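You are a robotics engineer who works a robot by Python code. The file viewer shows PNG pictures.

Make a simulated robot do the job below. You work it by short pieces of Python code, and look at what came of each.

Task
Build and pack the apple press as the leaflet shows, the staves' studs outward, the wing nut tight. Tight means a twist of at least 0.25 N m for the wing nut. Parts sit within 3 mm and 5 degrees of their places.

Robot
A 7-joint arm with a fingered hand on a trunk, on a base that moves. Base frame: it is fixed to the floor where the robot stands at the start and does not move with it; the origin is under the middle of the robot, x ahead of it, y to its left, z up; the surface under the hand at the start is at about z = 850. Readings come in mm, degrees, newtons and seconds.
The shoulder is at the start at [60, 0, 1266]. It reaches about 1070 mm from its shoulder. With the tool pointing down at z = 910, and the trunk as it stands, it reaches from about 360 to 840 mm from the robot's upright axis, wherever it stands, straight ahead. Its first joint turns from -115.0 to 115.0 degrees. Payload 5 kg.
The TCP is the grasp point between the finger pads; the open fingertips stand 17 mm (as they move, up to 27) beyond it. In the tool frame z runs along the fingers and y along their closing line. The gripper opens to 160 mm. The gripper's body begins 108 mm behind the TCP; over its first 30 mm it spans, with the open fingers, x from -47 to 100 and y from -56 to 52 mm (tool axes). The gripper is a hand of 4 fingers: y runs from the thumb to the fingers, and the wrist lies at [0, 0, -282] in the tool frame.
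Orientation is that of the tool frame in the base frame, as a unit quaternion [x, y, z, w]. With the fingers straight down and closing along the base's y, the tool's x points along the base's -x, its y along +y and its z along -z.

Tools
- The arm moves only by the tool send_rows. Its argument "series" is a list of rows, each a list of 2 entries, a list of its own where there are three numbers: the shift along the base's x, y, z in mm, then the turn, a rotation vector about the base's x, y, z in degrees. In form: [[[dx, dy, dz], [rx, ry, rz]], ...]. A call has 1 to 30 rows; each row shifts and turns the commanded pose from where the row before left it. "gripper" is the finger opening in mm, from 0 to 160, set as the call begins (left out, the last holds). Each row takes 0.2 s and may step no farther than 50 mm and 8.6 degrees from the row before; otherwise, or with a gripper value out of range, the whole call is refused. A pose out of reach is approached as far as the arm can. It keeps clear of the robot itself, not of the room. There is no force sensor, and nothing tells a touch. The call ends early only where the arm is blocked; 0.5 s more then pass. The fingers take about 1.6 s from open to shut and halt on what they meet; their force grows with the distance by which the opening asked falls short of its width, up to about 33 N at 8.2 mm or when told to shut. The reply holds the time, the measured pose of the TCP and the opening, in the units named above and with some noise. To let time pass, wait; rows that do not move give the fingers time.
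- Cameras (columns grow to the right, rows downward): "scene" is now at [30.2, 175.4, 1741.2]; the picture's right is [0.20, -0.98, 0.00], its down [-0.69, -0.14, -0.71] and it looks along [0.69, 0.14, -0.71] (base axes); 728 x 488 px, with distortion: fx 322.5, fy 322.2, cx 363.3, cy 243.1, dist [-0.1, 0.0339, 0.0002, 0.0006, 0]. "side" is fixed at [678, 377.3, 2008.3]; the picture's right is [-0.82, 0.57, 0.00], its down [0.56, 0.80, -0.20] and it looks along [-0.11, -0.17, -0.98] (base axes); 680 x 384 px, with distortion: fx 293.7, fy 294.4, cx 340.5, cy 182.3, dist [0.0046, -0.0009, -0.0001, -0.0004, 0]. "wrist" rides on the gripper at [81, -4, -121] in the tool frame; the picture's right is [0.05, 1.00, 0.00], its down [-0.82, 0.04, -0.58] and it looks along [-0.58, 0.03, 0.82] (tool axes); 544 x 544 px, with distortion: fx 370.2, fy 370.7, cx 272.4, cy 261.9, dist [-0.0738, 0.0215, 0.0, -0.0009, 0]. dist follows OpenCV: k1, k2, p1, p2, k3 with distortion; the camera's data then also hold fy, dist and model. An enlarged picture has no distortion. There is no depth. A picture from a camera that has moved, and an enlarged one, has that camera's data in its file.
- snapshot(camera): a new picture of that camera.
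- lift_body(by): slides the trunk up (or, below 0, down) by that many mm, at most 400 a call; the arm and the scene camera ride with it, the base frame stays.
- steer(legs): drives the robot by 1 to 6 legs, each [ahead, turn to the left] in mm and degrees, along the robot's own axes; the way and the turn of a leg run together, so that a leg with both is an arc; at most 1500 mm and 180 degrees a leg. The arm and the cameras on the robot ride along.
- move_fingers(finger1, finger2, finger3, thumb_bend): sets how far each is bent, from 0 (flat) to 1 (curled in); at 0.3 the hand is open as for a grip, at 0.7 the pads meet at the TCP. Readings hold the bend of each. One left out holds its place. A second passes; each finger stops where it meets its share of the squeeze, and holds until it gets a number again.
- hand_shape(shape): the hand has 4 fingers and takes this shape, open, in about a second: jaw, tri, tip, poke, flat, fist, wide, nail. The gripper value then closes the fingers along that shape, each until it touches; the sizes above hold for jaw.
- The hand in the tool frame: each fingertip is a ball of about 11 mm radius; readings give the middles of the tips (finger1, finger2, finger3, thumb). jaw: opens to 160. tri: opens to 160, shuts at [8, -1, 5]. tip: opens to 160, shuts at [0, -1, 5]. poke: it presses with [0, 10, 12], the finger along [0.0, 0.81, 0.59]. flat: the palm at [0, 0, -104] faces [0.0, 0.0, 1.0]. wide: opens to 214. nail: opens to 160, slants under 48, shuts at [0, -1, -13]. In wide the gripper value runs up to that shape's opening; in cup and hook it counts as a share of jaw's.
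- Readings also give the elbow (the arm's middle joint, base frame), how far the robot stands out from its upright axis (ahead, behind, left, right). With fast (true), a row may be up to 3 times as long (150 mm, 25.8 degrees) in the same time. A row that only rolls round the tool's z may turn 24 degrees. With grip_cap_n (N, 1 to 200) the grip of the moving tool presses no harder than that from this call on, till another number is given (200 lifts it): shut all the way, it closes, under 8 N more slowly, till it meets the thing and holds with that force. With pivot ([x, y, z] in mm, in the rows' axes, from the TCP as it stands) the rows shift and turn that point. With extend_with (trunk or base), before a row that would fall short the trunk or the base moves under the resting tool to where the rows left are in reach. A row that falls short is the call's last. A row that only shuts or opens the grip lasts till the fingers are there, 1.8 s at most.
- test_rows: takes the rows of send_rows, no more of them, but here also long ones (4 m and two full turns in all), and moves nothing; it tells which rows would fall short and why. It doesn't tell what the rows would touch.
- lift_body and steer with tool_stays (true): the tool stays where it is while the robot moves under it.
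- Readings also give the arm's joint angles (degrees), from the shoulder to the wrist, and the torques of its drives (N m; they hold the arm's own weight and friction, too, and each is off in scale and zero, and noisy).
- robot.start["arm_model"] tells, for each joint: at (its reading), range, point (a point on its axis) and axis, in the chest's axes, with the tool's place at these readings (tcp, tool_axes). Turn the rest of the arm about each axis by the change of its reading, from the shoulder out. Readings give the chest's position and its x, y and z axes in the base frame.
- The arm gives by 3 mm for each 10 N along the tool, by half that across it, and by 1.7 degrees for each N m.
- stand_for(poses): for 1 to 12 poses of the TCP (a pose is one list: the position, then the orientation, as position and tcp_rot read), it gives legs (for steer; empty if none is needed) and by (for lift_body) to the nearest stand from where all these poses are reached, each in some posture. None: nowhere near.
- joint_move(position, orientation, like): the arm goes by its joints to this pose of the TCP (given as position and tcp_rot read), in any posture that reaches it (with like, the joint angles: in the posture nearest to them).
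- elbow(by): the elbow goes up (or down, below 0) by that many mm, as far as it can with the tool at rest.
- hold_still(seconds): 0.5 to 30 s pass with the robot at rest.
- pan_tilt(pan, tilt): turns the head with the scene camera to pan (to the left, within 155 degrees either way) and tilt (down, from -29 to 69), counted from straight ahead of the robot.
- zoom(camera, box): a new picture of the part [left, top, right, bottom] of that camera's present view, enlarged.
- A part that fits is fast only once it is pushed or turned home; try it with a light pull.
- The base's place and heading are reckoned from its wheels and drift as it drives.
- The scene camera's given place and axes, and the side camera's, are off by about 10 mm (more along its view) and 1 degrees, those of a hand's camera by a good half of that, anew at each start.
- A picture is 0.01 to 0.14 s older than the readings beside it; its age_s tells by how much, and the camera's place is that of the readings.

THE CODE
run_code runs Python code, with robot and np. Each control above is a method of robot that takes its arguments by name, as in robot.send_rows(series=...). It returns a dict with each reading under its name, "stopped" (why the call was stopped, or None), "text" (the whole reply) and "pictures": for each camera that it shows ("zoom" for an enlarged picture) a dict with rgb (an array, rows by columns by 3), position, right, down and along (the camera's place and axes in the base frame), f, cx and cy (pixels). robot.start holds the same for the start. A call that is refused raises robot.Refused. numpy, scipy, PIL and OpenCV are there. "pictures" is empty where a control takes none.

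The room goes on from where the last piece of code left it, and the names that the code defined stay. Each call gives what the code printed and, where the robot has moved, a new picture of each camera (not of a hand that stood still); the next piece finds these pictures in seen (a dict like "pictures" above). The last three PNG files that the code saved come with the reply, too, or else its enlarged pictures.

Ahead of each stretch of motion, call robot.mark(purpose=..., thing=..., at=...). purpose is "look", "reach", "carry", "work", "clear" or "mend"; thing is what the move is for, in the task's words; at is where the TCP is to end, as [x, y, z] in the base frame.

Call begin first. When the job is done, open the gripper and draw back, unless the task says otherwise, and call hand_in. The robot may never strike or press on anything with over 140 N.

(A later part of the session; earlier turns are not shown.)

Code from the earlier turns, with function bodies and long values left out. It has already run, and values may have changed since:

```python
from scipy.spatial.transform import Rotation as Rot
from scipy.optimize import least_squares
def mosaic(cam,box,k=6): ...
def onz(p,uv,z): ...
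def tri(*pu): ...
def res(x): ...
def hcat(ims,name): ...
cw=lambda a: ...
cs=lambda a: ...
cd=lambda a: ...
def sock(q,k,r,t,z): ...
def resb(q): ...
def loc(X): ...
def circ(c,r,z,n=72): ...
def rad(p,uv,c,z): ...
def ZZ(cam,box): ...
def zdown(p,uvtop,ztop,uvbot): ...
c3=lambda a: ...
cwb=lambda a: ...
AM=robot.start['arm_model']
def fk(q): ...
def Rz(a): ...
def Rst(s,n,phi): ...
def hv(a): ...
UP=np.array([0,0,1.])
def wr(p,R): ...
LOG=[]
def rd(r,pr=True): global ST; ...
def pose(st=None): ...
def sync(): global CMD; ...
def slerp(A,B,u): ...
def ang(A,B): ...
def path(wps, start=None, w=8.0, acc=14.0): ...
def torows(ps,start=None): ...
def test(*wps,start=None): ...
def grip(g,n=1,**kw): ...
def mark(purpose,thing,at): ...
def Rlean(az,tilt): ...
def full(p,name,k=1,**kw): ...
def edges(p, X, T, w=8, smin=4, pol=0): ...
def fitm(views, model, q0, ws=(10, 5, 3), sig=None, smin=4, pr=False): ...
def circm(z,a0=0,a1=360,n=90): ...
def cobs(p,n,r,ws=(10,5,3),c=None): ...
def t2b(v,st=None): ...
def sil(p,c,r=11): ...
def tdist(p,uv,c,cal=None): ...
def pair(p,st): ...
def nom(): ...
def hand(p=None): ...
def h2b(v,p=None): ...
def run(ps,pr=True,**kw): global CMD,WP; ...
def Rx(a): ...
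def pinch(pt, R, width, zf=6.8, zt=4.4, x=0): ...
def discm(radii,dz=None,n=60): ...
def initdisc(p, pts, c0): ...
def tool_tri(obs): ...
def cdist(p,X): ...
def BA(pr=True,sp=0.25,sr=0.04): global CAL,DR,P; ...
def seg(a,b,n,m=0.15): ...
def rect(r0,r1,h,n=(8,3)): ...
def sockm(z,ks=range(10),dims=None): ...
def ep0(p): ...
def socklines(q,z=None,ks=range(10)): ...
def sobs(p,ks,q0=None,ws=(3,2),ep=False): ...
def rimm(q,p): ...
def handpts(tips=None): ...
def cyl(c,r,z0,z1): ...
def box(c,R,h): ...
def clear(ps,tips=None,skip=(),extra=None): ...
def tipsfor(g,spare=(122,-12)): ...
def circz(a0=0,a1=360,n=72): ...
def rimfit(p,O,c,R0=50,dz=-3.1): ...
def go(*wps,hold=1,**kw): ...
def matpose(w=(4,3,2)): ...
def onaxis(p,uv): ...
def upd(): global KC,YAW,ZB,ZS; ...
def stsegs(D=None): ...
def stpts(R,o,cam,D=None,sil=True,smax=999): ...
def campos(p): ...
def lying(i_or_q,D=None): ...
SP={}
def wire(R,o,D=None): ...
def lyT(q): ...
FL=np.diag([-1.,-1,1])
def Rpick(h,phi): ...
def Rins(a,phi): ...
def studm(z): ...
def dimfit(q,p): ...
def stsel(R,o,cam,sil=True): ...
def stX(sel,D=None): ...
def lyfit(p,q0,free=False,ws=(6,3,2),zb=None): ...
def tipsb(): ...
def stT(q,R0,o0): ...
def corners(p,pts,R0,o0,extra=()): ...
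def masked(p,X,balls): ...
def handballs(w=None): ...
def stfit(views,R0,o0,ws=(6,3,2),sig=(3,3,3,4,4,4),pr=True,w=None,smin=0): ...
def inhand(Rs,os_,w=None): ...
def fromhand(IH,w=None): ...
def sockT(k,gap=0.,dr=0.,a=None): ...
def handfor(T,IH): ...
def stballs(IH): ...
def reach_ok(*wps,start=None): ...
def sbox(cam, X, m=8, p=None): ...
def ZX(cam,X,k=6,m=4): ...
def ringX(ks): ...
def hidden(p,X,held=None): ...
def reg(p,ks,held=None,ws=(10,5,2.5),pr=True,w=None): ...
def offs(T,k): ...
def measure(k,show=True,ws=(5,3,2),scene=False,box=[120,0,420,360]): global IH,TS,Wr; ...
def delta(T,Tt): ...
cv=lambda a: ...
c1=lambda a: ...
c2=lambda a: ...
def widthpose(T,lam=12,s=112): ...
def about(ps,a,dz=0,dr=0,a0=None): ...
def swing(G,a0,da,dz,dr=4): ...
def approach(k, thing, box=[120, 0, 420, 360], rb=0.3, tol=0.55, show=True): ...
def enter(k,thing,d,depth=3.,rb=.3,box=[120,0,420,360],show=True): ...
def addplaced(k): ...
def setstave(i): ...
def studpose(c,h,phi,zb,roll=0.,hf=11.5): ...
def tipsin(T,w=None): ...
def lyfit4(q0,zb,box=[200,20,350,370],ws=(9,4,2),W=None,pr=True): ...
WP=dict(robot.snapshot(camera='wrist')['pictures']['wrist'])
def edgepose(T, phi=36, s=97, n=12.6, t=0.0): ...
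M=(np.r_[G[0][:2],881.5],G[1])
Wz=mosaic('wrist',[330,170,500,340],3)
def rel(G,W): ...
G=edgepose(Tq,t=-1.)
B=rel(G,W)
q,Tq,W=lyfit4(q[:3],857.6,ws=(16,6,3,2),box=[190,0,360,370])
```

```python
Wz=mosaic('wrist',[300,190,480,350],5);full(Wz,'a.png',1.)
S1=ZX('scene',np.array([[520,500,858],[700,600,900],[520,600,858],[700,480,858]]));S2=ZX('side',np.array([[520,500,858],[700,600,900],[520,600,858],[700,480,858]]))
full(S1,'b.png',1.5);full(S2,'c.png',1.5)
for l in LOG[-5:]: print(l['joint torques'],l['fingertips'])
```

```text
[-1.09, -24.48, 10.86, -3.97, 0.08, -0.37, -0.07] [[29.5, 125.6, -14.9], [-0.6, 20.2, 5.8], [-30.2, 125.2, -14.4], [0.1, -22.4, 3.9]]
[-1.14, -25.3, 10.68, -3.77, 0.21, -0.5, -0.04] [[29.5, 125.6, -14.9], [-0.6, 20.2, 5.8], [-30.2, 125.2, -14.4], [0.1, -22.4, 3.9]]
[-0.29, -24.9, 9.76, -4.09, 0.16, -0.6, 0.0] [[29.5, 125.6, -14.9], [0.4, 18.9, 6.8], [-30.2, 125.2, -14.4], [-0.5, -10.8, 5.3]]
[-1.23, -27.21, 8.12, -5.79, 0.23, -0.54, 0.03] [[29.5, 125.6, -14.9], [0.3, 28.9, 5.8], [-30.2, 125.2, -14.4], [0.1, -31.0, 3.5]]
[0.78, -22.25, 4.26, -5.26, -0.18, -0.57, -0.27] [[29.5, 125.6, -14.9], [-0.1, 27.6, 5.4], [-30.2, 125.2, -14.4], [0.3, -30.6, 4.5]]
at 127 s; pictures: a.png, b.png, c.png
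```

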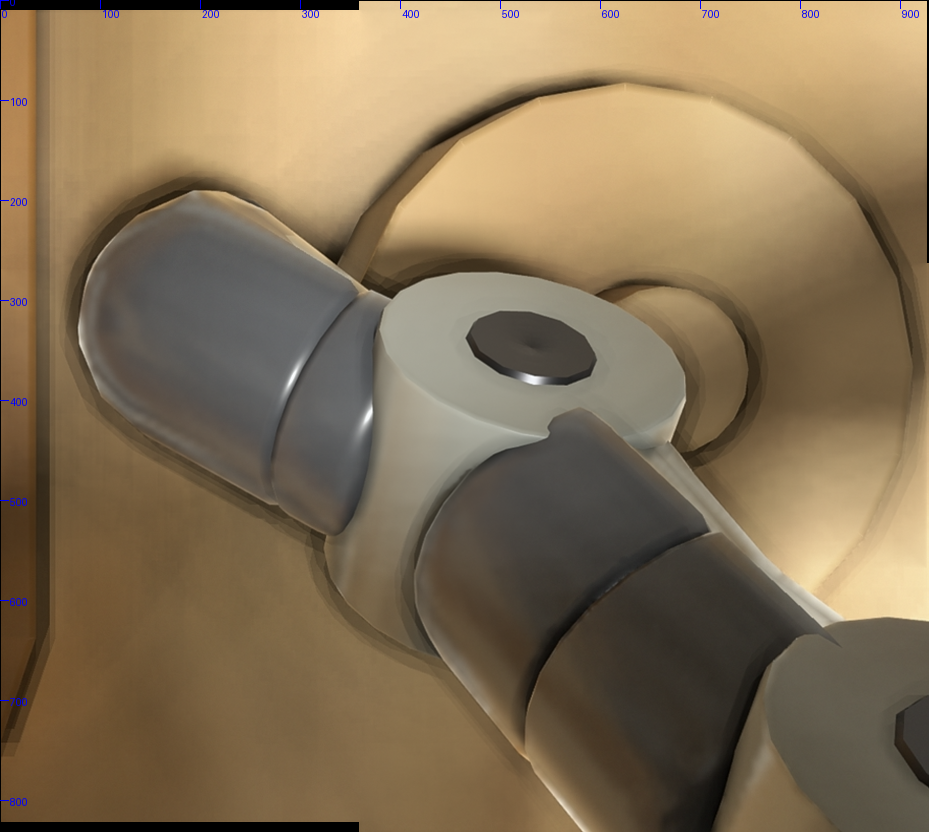

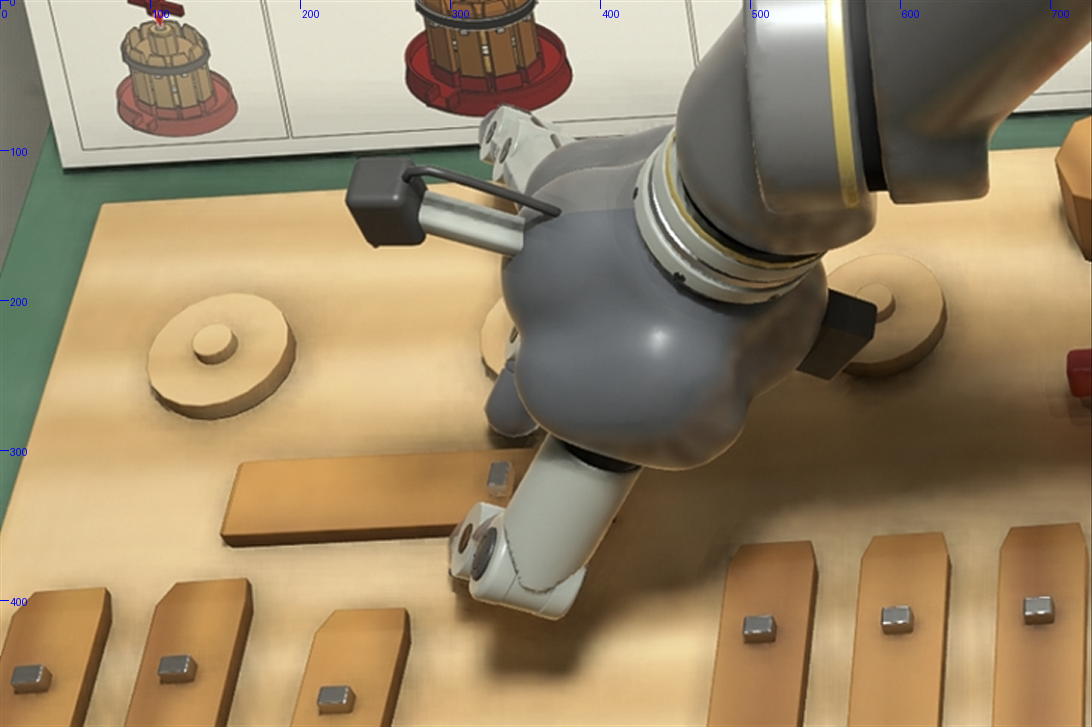

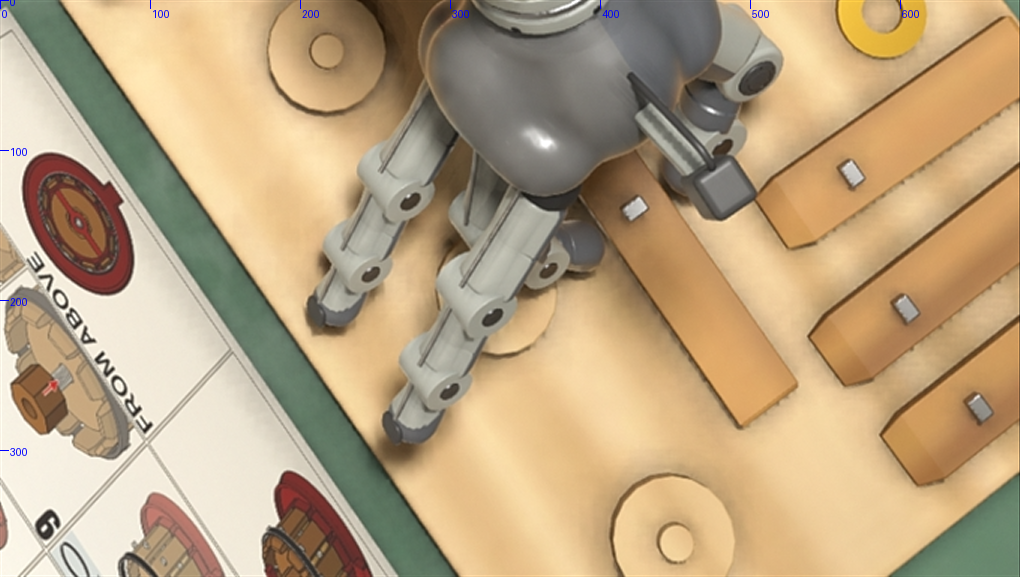

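```python
tg=CMD[0]+[-7,0,0];mark('mend','stave',tg)
go((CMD[0]+[-3,0,2.5],None,4,2),(tg,None,3),hold=1)
q,Tq,W=lyfit4(q[:3]+[-2,0,-1.5],857.6,ws=(24,10,3,2),box=[190,0,360,370]);a=tipsin(Tq,W)
full(W,'a.png',.8,lines=wire(*Tq))
```

```text
t 128.5 stop None pos [550.7, 547.5, 877.6] rot [0.683, 0.66, 0.235, -0.205] gap 34.4 tip 
 tips [[29.5, 125.6, -14.9], [-0.1, 27.6, 5.4], [-30.2, 125.2, -14.4], [0.4, -27.2, 2.9]] bend [0.02, 0.61, 0.02, 0.62] 
 q [24.2, 64.5, 38.5, 103.8, 1.5, 6.0, 9.8] tau [-1.53, -20.32, 5.25, -1.65, -0.12, 0.67, -0.25] trunk [23.0, 114.1, 1266.0]
 rows 4 hand [551.74 548.46 877.33] err [2.74 0.63 4.27] [ 0.39  0.24 -0.37]
  fit [557.26 552.65 -90.8  857.45   0.01] n 60 med 0.08 inl 0.98
  tips (s,t,n): finger [97.25 22.39 15.4 ] thumb [ 96.83 -32.45  15.6 ]
at 128 s; pictures: scene, wrist, side, a.png
```

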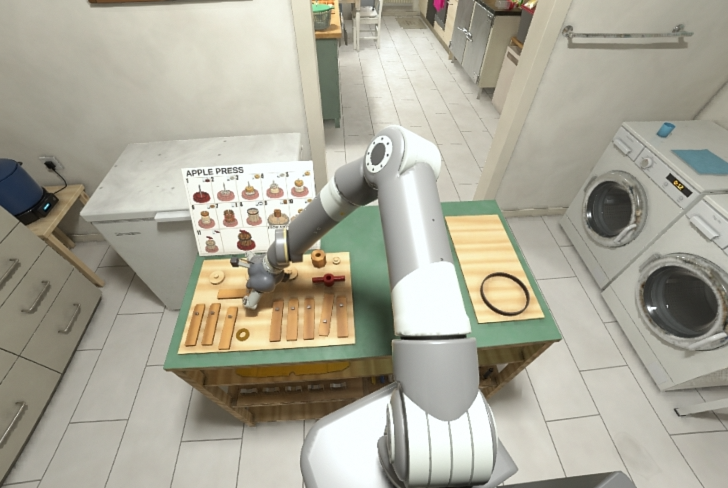

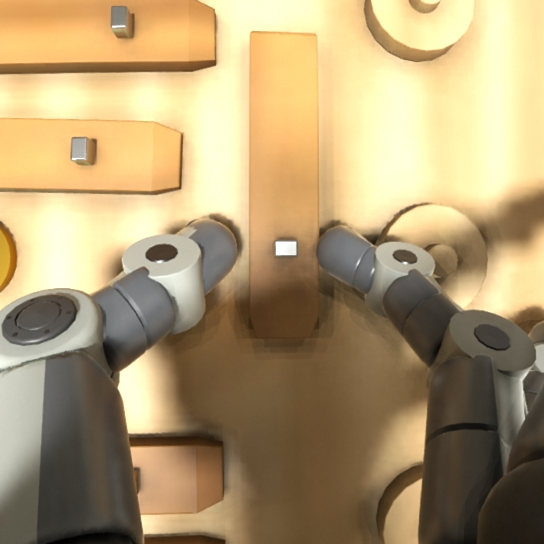

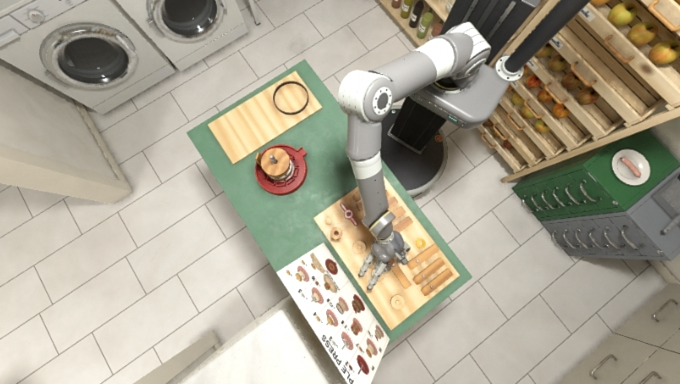

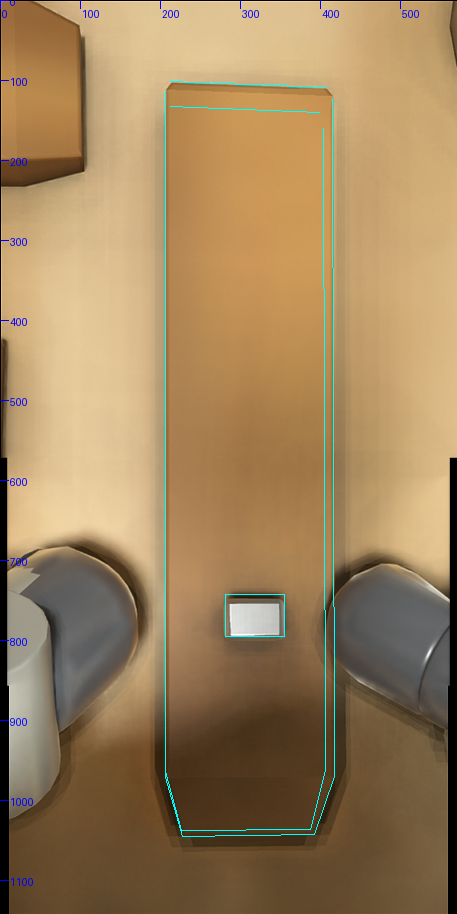

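```python
def rollabout(P_,pt,deg):
    # turn pose about the stave's long axis through pt (tool coords)
    c=P_[0]+P_[1]@pt;Q=Rot.from_rotvec(np.radians(deg)*Tq[0][:,0]).as_matrix();return c+Q@(P_[0]-c),Q@P_[1]
B=rollabout((CMD[0]+[4.5,0,2.2],CMD[1]),[0,-28,4],-2.2);mark('reach','stave',B[0])
go((B[0],B[1],4),hold=1,grip_cap_n=15)
def fingers(f=.72,t=.72,pr=True):
    global WP
    r=robot.move_fingers(finger1=0.02,finger3=0.02,finger2=f,thumb_bend=t);rd(r,pr)
    WP=dict(robot.snapshot(camera='wrist')['pictures']['wrist']);WP['cam']='wrist';pair(WP,ST)
q,Tq,W=lyfit4(q[:3],857.6,ws=(16,6,3,2),box=[190,0,360,370]);a=tipsin(Tq,W)
fingers(.70,.70)
q,Tq,W=lyfit4(q[:3],857.6,ws=(16,6,3,2),box=[190,0,360,370]);a=tipsin(Tq,W)
full(W,'a.png',.8,lines=wire(*Tq))
```

```text
t 129.6 stop None pos [554.8, 547.2, 878.3] rot [0.685, 0.659, 0.221, -0.219] gap 37.9 tip 
 tips [[29.5, 125.6, -14.9], [-0.1, 27.6, 5.4], [-30.2, 125.2, -14.4], [0.4, -34.4, 5.3]] bend [0.02, 0.61, 0.02, 0.6] 
 q [24.5, 65.2, 38.6, 101.4, 0.7, 10.6, 8.7] tau [-1.43, -23.01, 6.73, -4.44, 0.01, -0.01, -0.15] trunk [23.1, 114.2, 1265.9]
 rows 3 hand [555.1  546.79 877.29] err [ 1.46 -1.03  3.1 ] [0.26 0.27 0.08]
  fit [556.49 551.8  -90.72 857.34  -0.04] n 57 med 0.07 inl 0.98
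  tips (s,t,n): finger [97.84 26.32 14.39] thumb [ 97.59 -35.68  16.78]
t 130.9 stop None pos [552.7, 546.5, 878.1] rot [0.685, 0.658, 0.218, -0.222] gap 144.6 fingers 
 tips [[29.5, 125.6, -14.9], [-0.3, 16.7, 7.4], [-30.2, 125.2, -14.4], [0.2, -31.0, 6.9]] bend [0.02, 0.67, 0.02, 0.63] 
 q [24.6, 65.2, 38.7, 101.4, 0.6, 11.4, 8.6] tau [-0.9, -23.74, 5.78, -5.9, -0.01, -0.93, -0.19] trunk [22.5, 113.8, 1266.0]
  fit [555.44 553.04 -90.45 857.89  -0.16] n 32 med 0.72 inl 0.66
  tips (s,t,n): finger [98.52 15.2  15.87] thumb [ 98.58 -32.48  18.49]
at 131 s; pictures: scene, wrist, side, a.png
```

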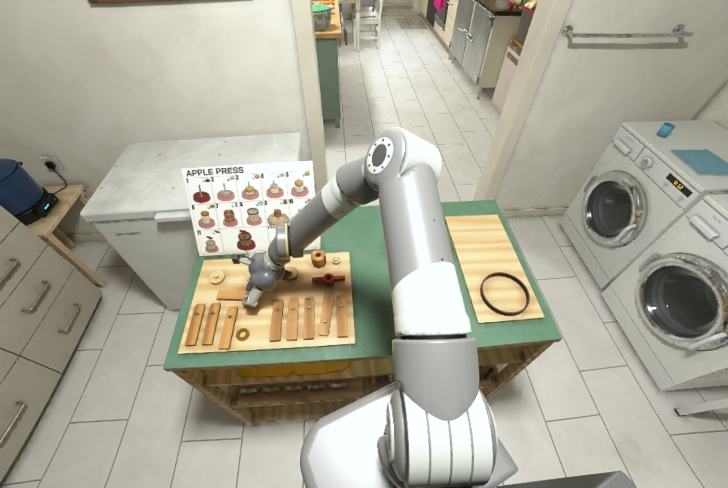

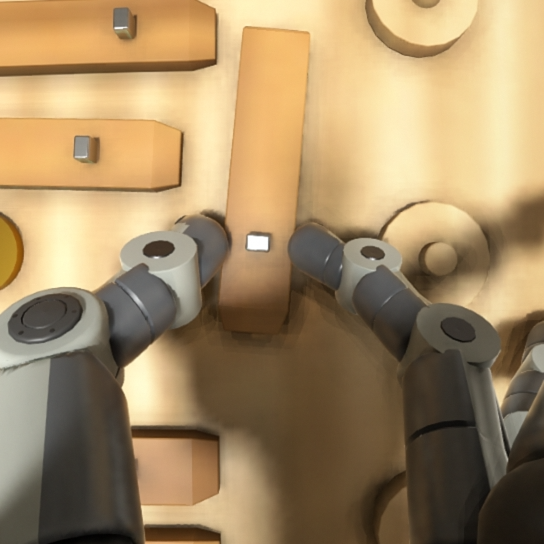

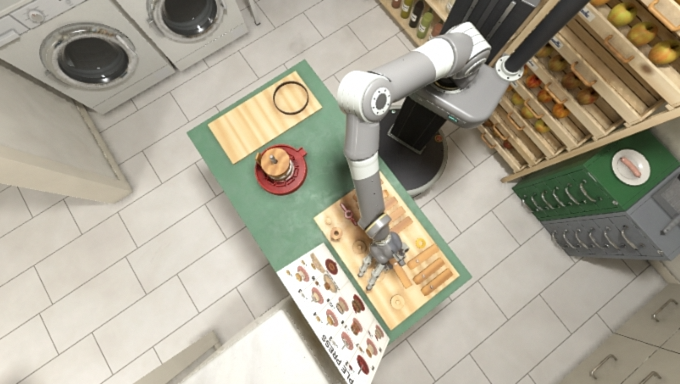

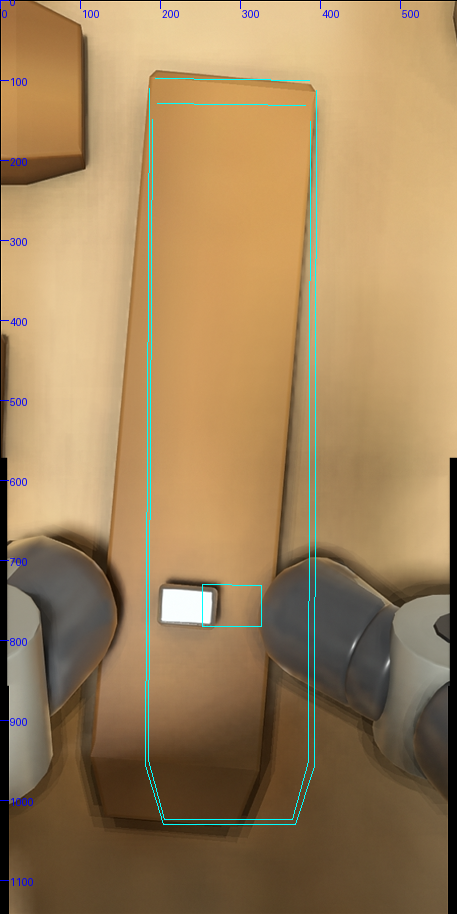

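```python
q,Tq,W=lyfit4(np.array([548,552,-94.8]),857.6,ws=(24,10,3,2),W=W);a=tipsin(Tq,W);IH=inhand(*Tq,W)
tg=CMD[0]+[0,0,14];mark('carry','stave',tg)
go((CMD[0]+[0,0,3],None,1.5),(tg,None,5),hold=2)
W=mosaic('wrist',[180,0,370,370],3);TS=stfit([W],*fromhand(IH,W),ws=(20,10,4,2),w=W);a=tipsin(TS,W)
print(TS[1],np.degrees(Rot.from_matrix(Tq[0].T@TS[0]).as_rotvec()))
full(W,'a.png',.8,lines=wire(*TS))
```

```text
fit [547.84 553.61 -95.01 858.44  -0.02] n 61 med 0.07 inl 0.98
  tips (s,t,n): finger [97.21 22.98 15.33] thumb [101.06 -24.55  17.95]
t 132.7 stop None pos [554.3, 546.0, 889.9] rot [0.686, 0.658, 0.221, -0.217] gap 141.0 fingers 
 tips [[29.5, 125.6, -14.9], [-0.1, 9.6, 5.6], [-30.2, 125.2, -14.4], [-0.7, -26.6, 8.7]] bend [0.02, 0.7, 0.02, 0.67] 
 q [24.7, 63.4, 38.8, 102.7, 1.0, 10.9, 9.1] tau [-0.73, -26.13, 9.05, -6.6, 0.33, -0.33, -0.04] trunk [24.7, 114.4, 1266.2]
 rows 7 hand [554.19 546.02 889.18] err [ 0.55 -1.8   1.  ] [0.2  0.15 0.08]
  fit [ -0.9    0.78  -0.73 -26.64  -7.08  -2.13] n 18 med 0.25 inl 0.89
  tips (s,t,n): finger [99.05 12.02 22.68] thumb [102.85 -21.06   8.28]
[552.81 647.45 856.21] [-26.11  -7.04  -2.35]
at 133 s; pictures: scene, wrist, side, a.png
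```

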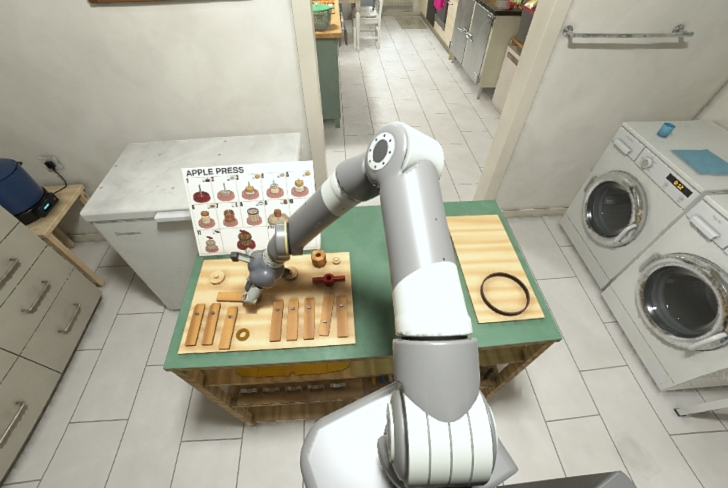

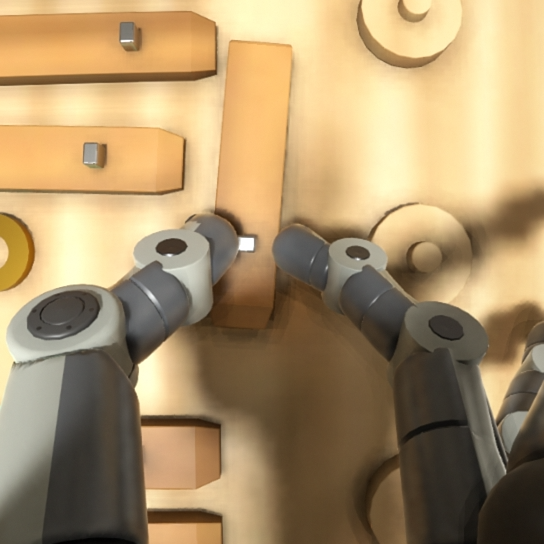

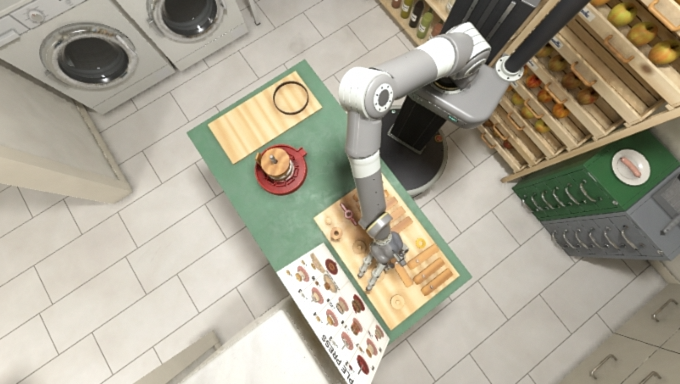

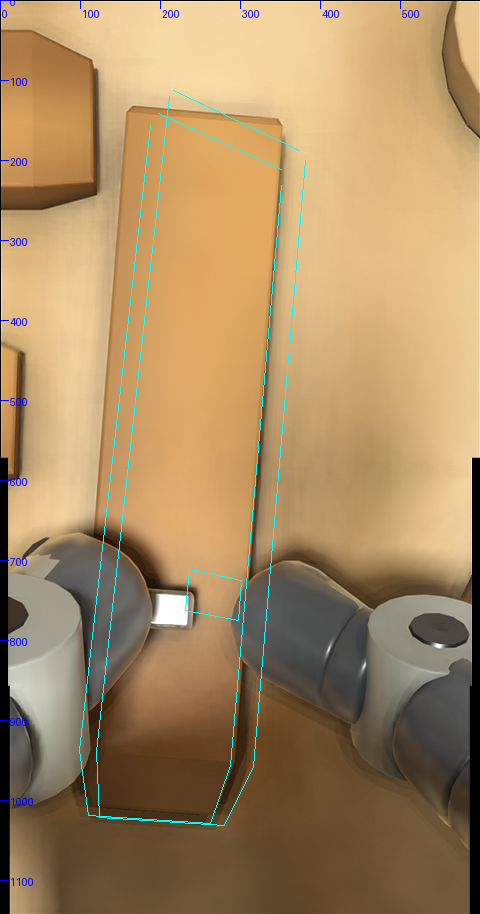

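```python
full(W,'a.png',1.3)
pts=np.array([[510,500,858],[600,660,900],[510,660,858],[600,500,858]])
S1=ZX('scene',pts);S2=ZX('side',pts)
full(S1,'b.png',1.8);full(S2,'c.png',1.8)
```

```text
at 133 s; pictures: a.png, b.png, c.png
```

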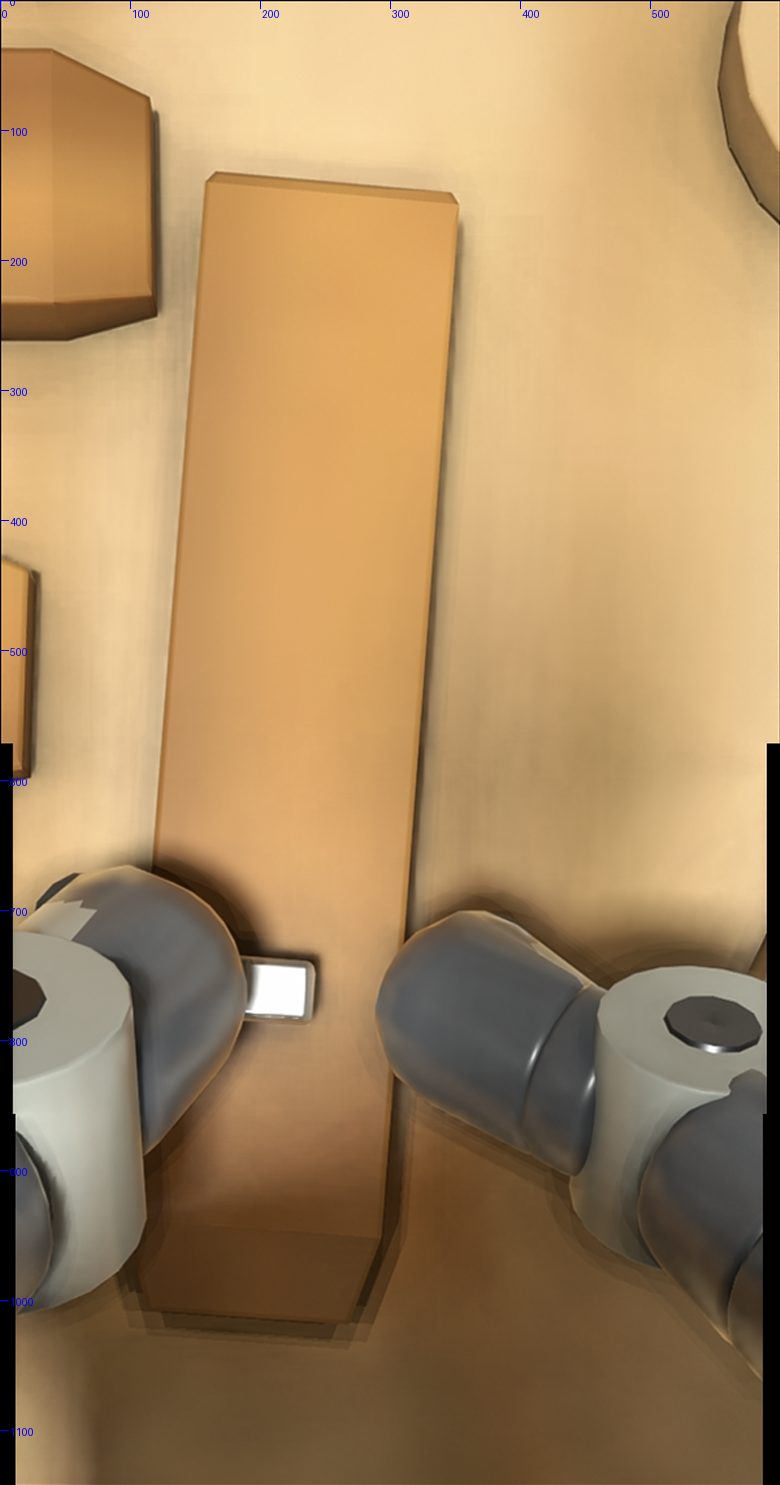

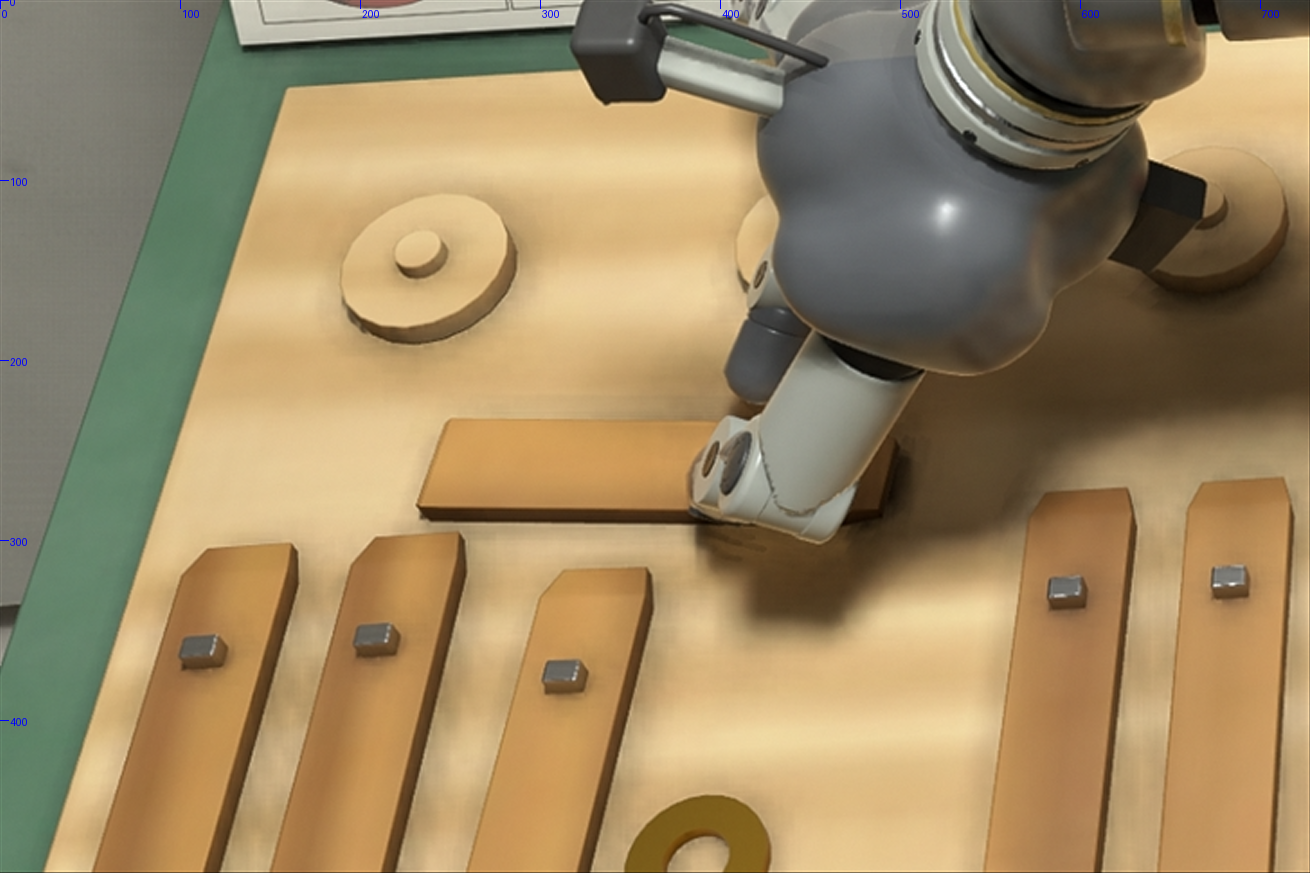

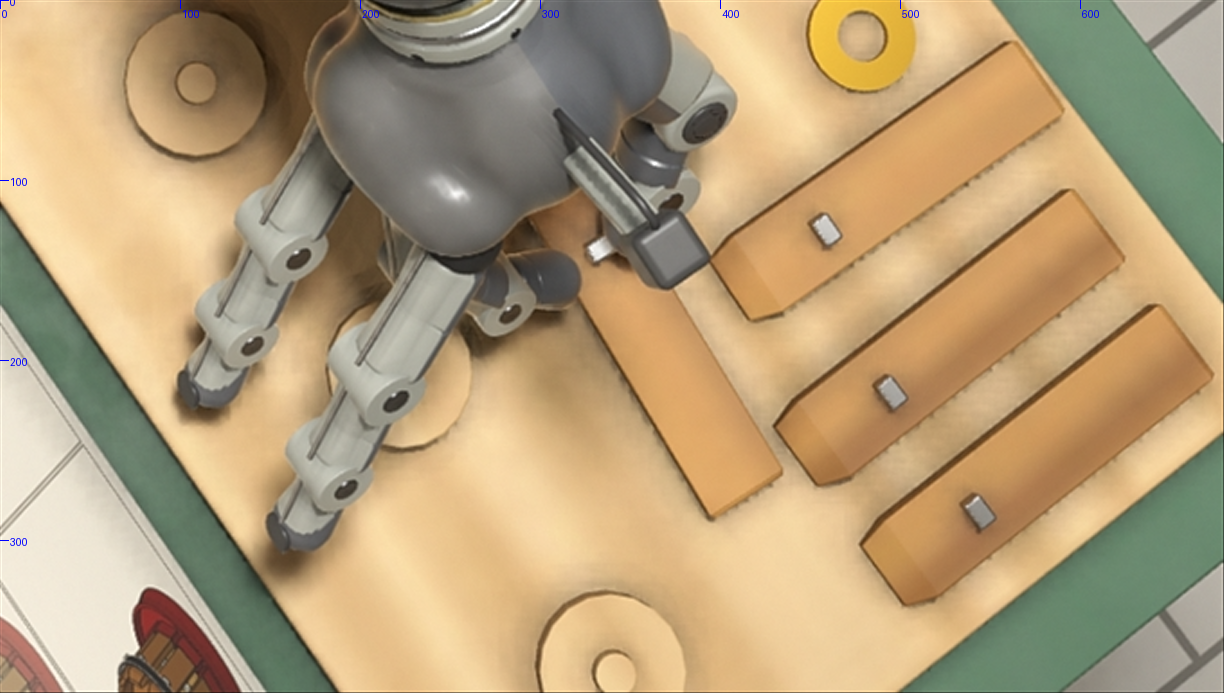

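```python
RNG=np.array(AM['range'],float)
def chest(): return np.array(ST['chest position']),np.array(ST['chest axes']).T
def ik(p,R,q0=None,ch=None,mg=5,wq=.01):
    c,A=ch or chest();pl=A.T@(np.array(p)-c);Rl=A.T@R;q0=np.array(ST['joint angles'] if q0 is None else q0,float)
    q0=np.clip(q0,RNG[:,0]+mg+.1,RNG[:,1]-mg-.1)
    def res(q):
        t,Rq,_,_=fk(q);return np.r_[t-pl,np.degrees(Rot.from_matrix(Rq@Rl.T).as_rotvec())*4,(q-q0)*wq]
    s=least_squares(res,q0,bounds=(RNG[:,0]+mg,RNG[:,1]-mg),max_nfev=60);return s.x.round(0),round(float(np.linalg.norm(s.fun[:6])),1)
def ikm(p,R,seeds=None,**k):
    seeds=seeds or [[0,40,0,100,0,60,0],[0,40,0,100,0,-60,0],[20,60,40,100,60,60,-60],[-20,60,-40,100,-60,60,60],[0,40,0,100,0,60,-140],[0,40,0,100,0,-60,140]]
    o=[ik(p,R,s,**k) for s in seeds];return min(o,key=lambda a:(a[1]>1,a[1] if a[1]>1 else np.abs((a[0]-RNG.mean(1))/np.ptp(RNG,axis=1)).max()))
import time;t0=time.time()
for k in (1,2,3,4,5,6,7):
    for phi in (10,25):
        T=sockT(k,0);o=[]
        for F in (FL,np.eye(3)):
            R=Rst(UP,hv(YAW+36*k),phi)@F;o.append(ikm(T[1]+T[0]@[100,0,10],R))
        print(k,phi,'below',o[0],'top',o[1])
print(time.time()-t0)
```

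```text
1 10 below (array([  4., 101., -51.,  12., -75., 152., -34.]), 43.0) top (array([  3., 104., -80.,  12., -48., 152., 142.]), 43.0)
1 25 below (array([  7.,  96., -45.,  12., -64., 145., -26.]), 21.3) top (array([   6.,   98.,  -63.,   12., -111., -145.,   88.]), 21.3)
2 10 below (array([-25.,  83., -44.,  75., -53.,  79.,  18.]), 0.0) top (array([   4.,   72.,    3.,   75.,  141., -111.,   95.]), 0.0)
2 25 below (array([-23.,  72., -42.,  82., -45.,  68.,  16.]), 0.0) top (array([ 11.,  63.,  10.,  82., 138., -98.,  87.]), 0.0)
3 10 below (array([ -5.,  60.,  -9., 118.,  96., -85., -66.]), 0.0) top (array([-24.,  65., -28., 118.,  97., -64., 112.]), 0.0)
3 25 below (array([ -0.,  49.,  -7., 122.,  88., -66., -80.]), 0.0) top (array([-21.,  55., -30., 122.,  88., -46., 101.]), 0.0)
4 10 below (array([ -13.,   74.,  -38.,  136.,   54., -104.,  -14.]), 0.0) top (array([  77.,   72.,   36.,  136.,   16., -107.,   84.]), 0.0)
4 25 below (array([ -3.,  55., -34., 139.,  25., -82., -36.]), 0.0) top (array([ 57.,  49.,  22., 139.,  24., -83.,  95.]), 0.0)
5 10 below (array([ 59.,  59.,  -4., 119., -33., -99., -56.]), 0.0) top (array([  70.,   59.,    6.,  119.,   86.,   88., -116.]), 0.0)
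5 25 below (array([ 51.,  49., -10., 122., -41., -80., -55.]), 0.0) top (array([  45.,   50.,  -17.,  122.,   93.,   85., -100.]), 0.0)
6 10 below (array([  66.,   71.,    1.,   77.,  -73., -107.,  -25.]), 0.0) top (array([ 62.,  71.,  -6.,  77.,  41., 112., -97.]), 0.0)
6 25 below (array([ 59.,  62.,  -7.,  84., -79., -96., -28.]), 0.0) top (array([ 55.,  63., -13.,  84.,  45., 100., -88.]), 0.0)
7 10 below (array([ 61.,  99.,  15.,  12., -20., 156.,  80.]), 39.4) top (array([ 62., 100.,  26.,  12., -29., 154., -97.]), 39.4)
7 25 below (array([ 57.,  95.,  -4.,  12.,  -7., 150.,  82.]), 18.0) top (array([ 58.,  95.,  11.,  12., -20., 148., -94.]), 18.0)
46.99085235595703
at 133 s; pictures: none, as the robot has not moved
```

```python
q,Tq,W=lyfit4(np.array([545,552,-95.5]),857.6,ws=(24,10,3,2),W=W);a=tipsin(Tq,W);SP[9]=q[:3].copy();setstave(9)
def Rn(h,phi=0): return Rst(hv(h),UP,phi)      # camera on the head's side
top=np.r_[q[:2],925]
for sg in(1,-1):
    R1=Rst(hv(q[2]),UP,0)@FL
    wps=[(CMD[0]+[0,0,20],None,20,10)]+[(top,Rz(sg*a)@R1,30,5) for a in(30,90,150,180)]
    print(sg,reach_ok(*wps))
ps=path(wps);print(len(ps))
```

```text
fit [542.06 552.9  -94.68 857.39  -0.01] n 60 med 0.05 inl 1.0
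  tips (s,t,n): finger [97.56 22.04 26.4 ] thumb [100.48 -14.05  28.49]
1 True
-1 True
28
at 133 s; pictures: scene, wrist, side
```

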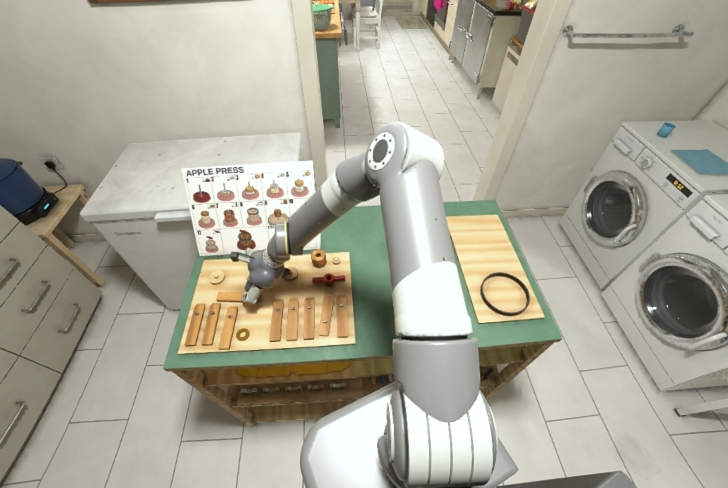

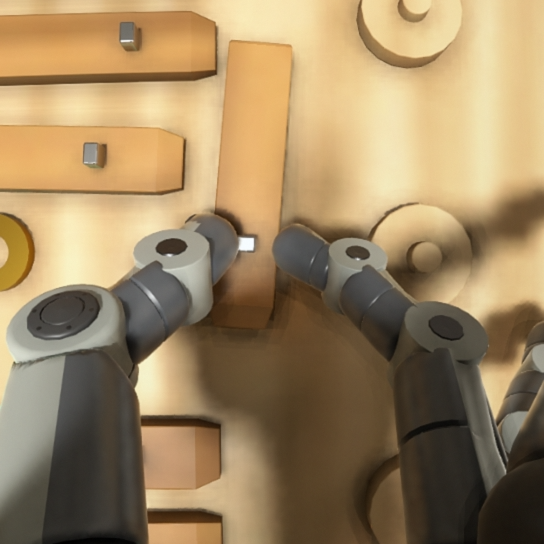

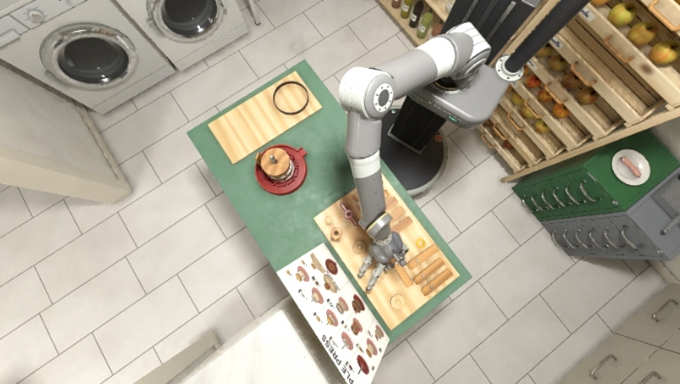

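```python
def tl(ps):
    t=robot.test_rows(series=torows(ps))['text'];return t[:400]
def sub(a,b,n): return [(a[0]+(b[0]-a[0])*u,slerp(a[1],b[1],u)) for u in np.linspace(0,1,n+1)[1:]]
for sg in(1,-1):
    ps=[(top,Rz(sg*a)@R1) for a in(0,45,90,135,180)];Rg=ps[-1][1]
    ps+=[(top-[0,0,55],Rg),(top+[0,0,60],Rg)]
    for k in(2,):
        T=sockT(k,20,10);E=(T[1]+T[0]@[96,0,12],Rst(UP,hv(YAW+36*k),0));p2=ps+sub(ps[-1],E,10)+[(E[0]-[0,0,30],E[1])]
        print(sg,k,tl(p2))
```

```text
1 2 every row is in reach
fingertips at the last pose, as now bent (base frame): [[569.0, 81.0, 1008.0], [685.0, 70.0, 979.0], [569.0, 81.0, 948.0], [723.0, 71.0, 979.0]]
-1 2 would fall short: row 17, 18 (row 17: the arm would meet the robot's body; short by 14.0 mm and 2.0 degrees; another posture of the arm reaches the last pose; with extend_with the robot looks for a place from which the rows are in reach)
fingertips at the last pose, as now bent (base frame): [[569.0, 81.0, 1008.0], [685.0, 70.0, 979.0], [569.0, 81.0, 948.0], [723.0, 71.0, 979.0]]
at 133 s; pictures: scene, wrist, side
```

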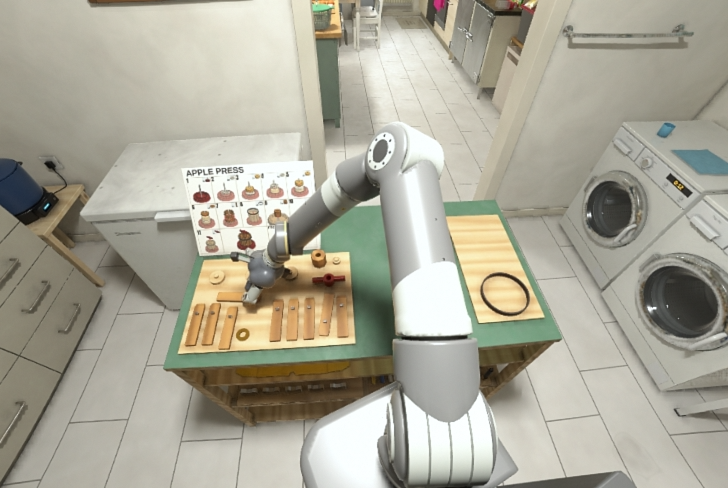

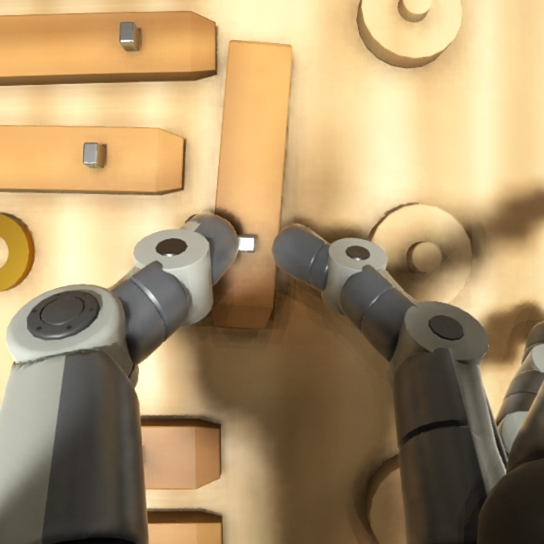

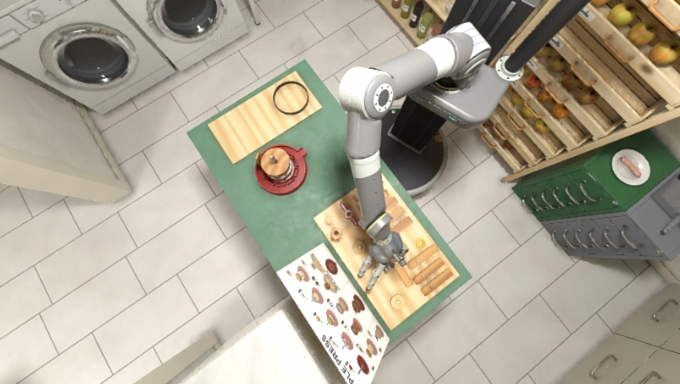

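```python
def rollrows(P_,deg,mx=22):
    n=int(np.ceil(abs(deg)/mx))+2;w=np.ones(n);w[[0,-1]]=.3;w[[1,-2]]=.75;a=np.cumsum(w)/w.sum()*deg
    return [(P_[0],Rz(x)@P_[1]) for x in a]
top=np.r_[q[:2],912];mark('mend','stave',top)
E=(top,Rz(20)@R1)
ps=path([(CMD[0]+[0,0,16],None,14,8),(E[0],E[1],20)]);ps+=rollrows(ps[-1],160)
run(ps,gripper=32.,grip_cap_n=8)
r=rd(robot.hand_shape(shape='nail'))
go((top-[0,0,22],None,8),hold=3,gripper=24.)
W=mosaic('wrist',[150,150,400,420],4);full(W,'a.png',1.)
```

```text
t 137.0 stop None pos [542.2, 553.9, 913.9] rot [-0.677, 0.736, 0.001, -0.001] gap 32.5 tip 
 tips [[29.5, 125.6, -14.9], [0.0, 26.9, 5.8], [-30.2, 125.2, -14.4], [0.4, -28.0, 3.8]] bend [0.02, 0.62, 0.02, 0.62] 
 q [3.1, 59.9, 35.9, 85.5, -57.4, 56.9, -121.2] tau [-0.56, -30.01, 6.92, -8.49, 0.26, -0.13, -0.01] trunk [24.7, 114.5, 1265.9]
 rows 19 hand [540.27 553.25 913.36] err [-1.78  0.36  1.36] [ 0.05  0.07 -0.05]
t 137.9 stop None pos [542.2, 553.6, 913.7] rot [-0.677, 0.736, 0.001, -0.001] gap 159.1 nail 
 tips [[29.5, 125.6, -14.9], [0.0, 89.2, 7.3], [-30.2, 125.2, -14.4], [-0.2, -89.3, 5.2]] bend [0.02, 0.31, 0.02, 0.32] 
 q [3.1, 59.9, 35.8, 85.5, -57.4, 56.9, -121.3] tau [-0.85, -29.84, 6.88, -8.72, 0.27, -0.05, 0.03] trunk [24.7, 114.4, 1265.9]
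t 139.6 stop None pos [542.1, 553.3, 890.9] rot [-0.677, 0.736, 0.001, -0.001] gap 71.0 nail 
 tips [[29.5, 125.6, -14.9], [-0.1, 35.2, -8.1], [-30.2, 125.2, -14.4], [-0.8, -55.3, 3.7]] bend [0.02, 0.61, 0.02, 0.48] 
 q [2.4, 62.0, 34.8, 84.8, -57.9, 55.1, -120.3] tau [-0.58, -29.29, 6.8, -8.99, 0.38, 0.0, -0.01] trunk [24.7, 114.4, 1265.9]
 rows 6 hand [542.89 552.85 890.26] err [ 0.83 -0.04  0.26] [ 0.05  0.07 -0.07]
at 140 s; pictures: scene, wrist, side, a.png
```

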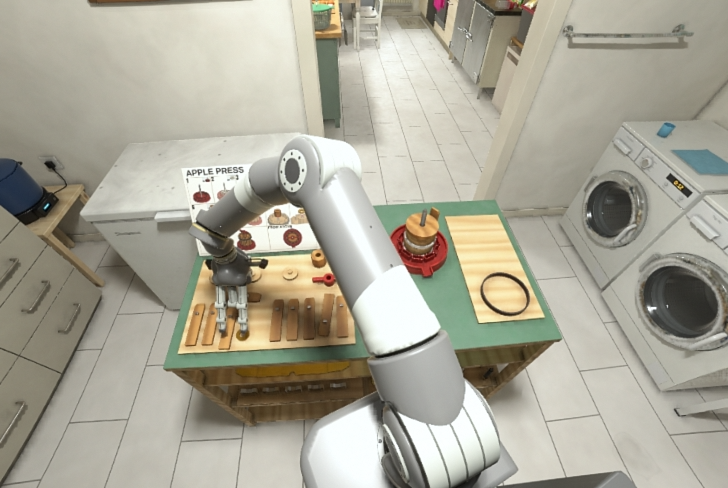

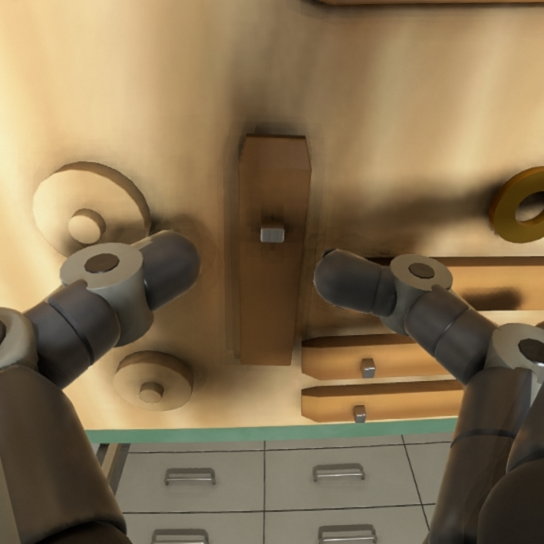

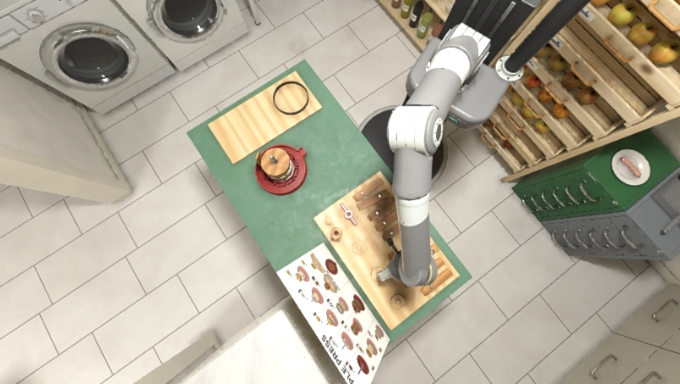

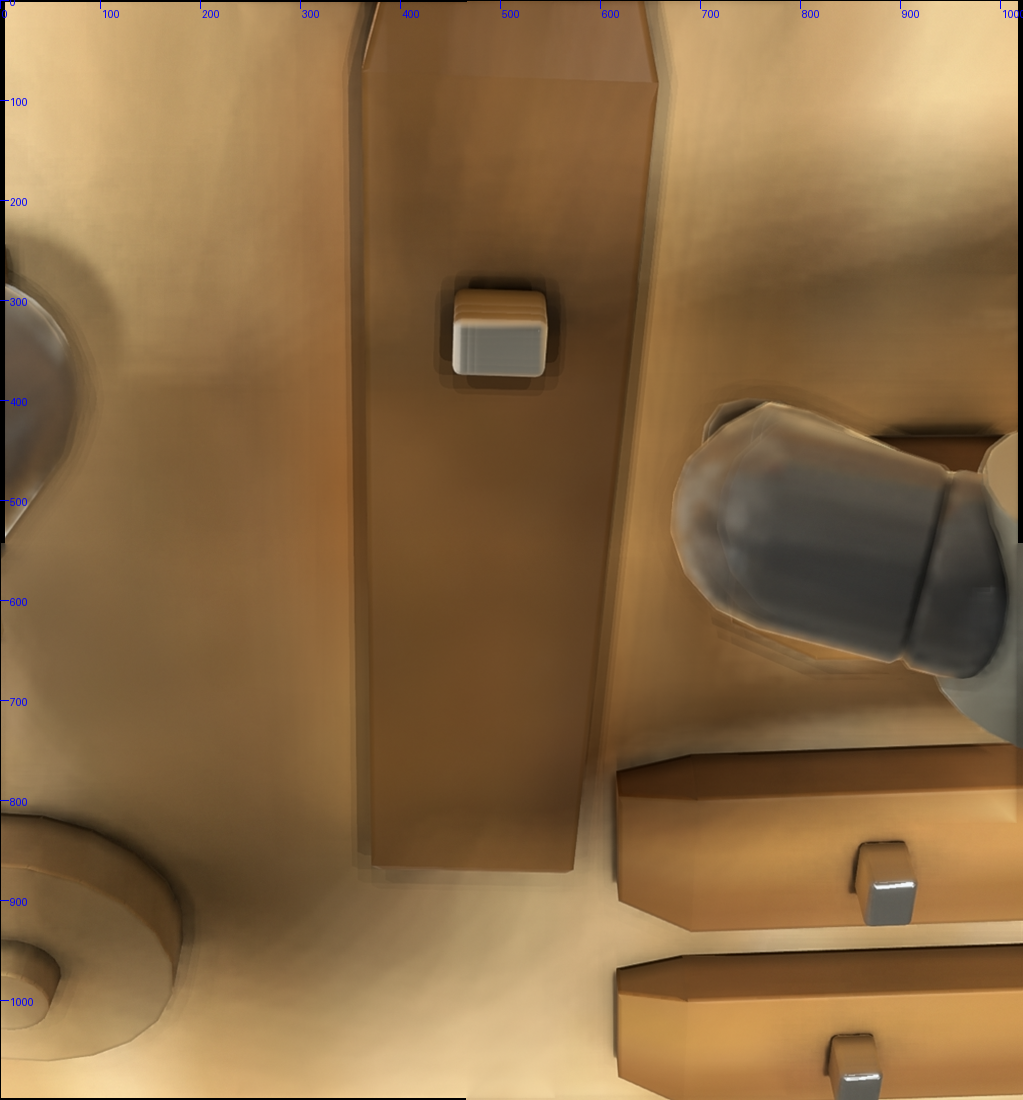

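```python
r=robot.snapshot(camera='wrist');print(r['text'][:700])
W=mosaic('wrist',[20,140,400,360],3);full(W,'a.png',1.)
```

```text
taken
at 140 s; pictures: a.png
```

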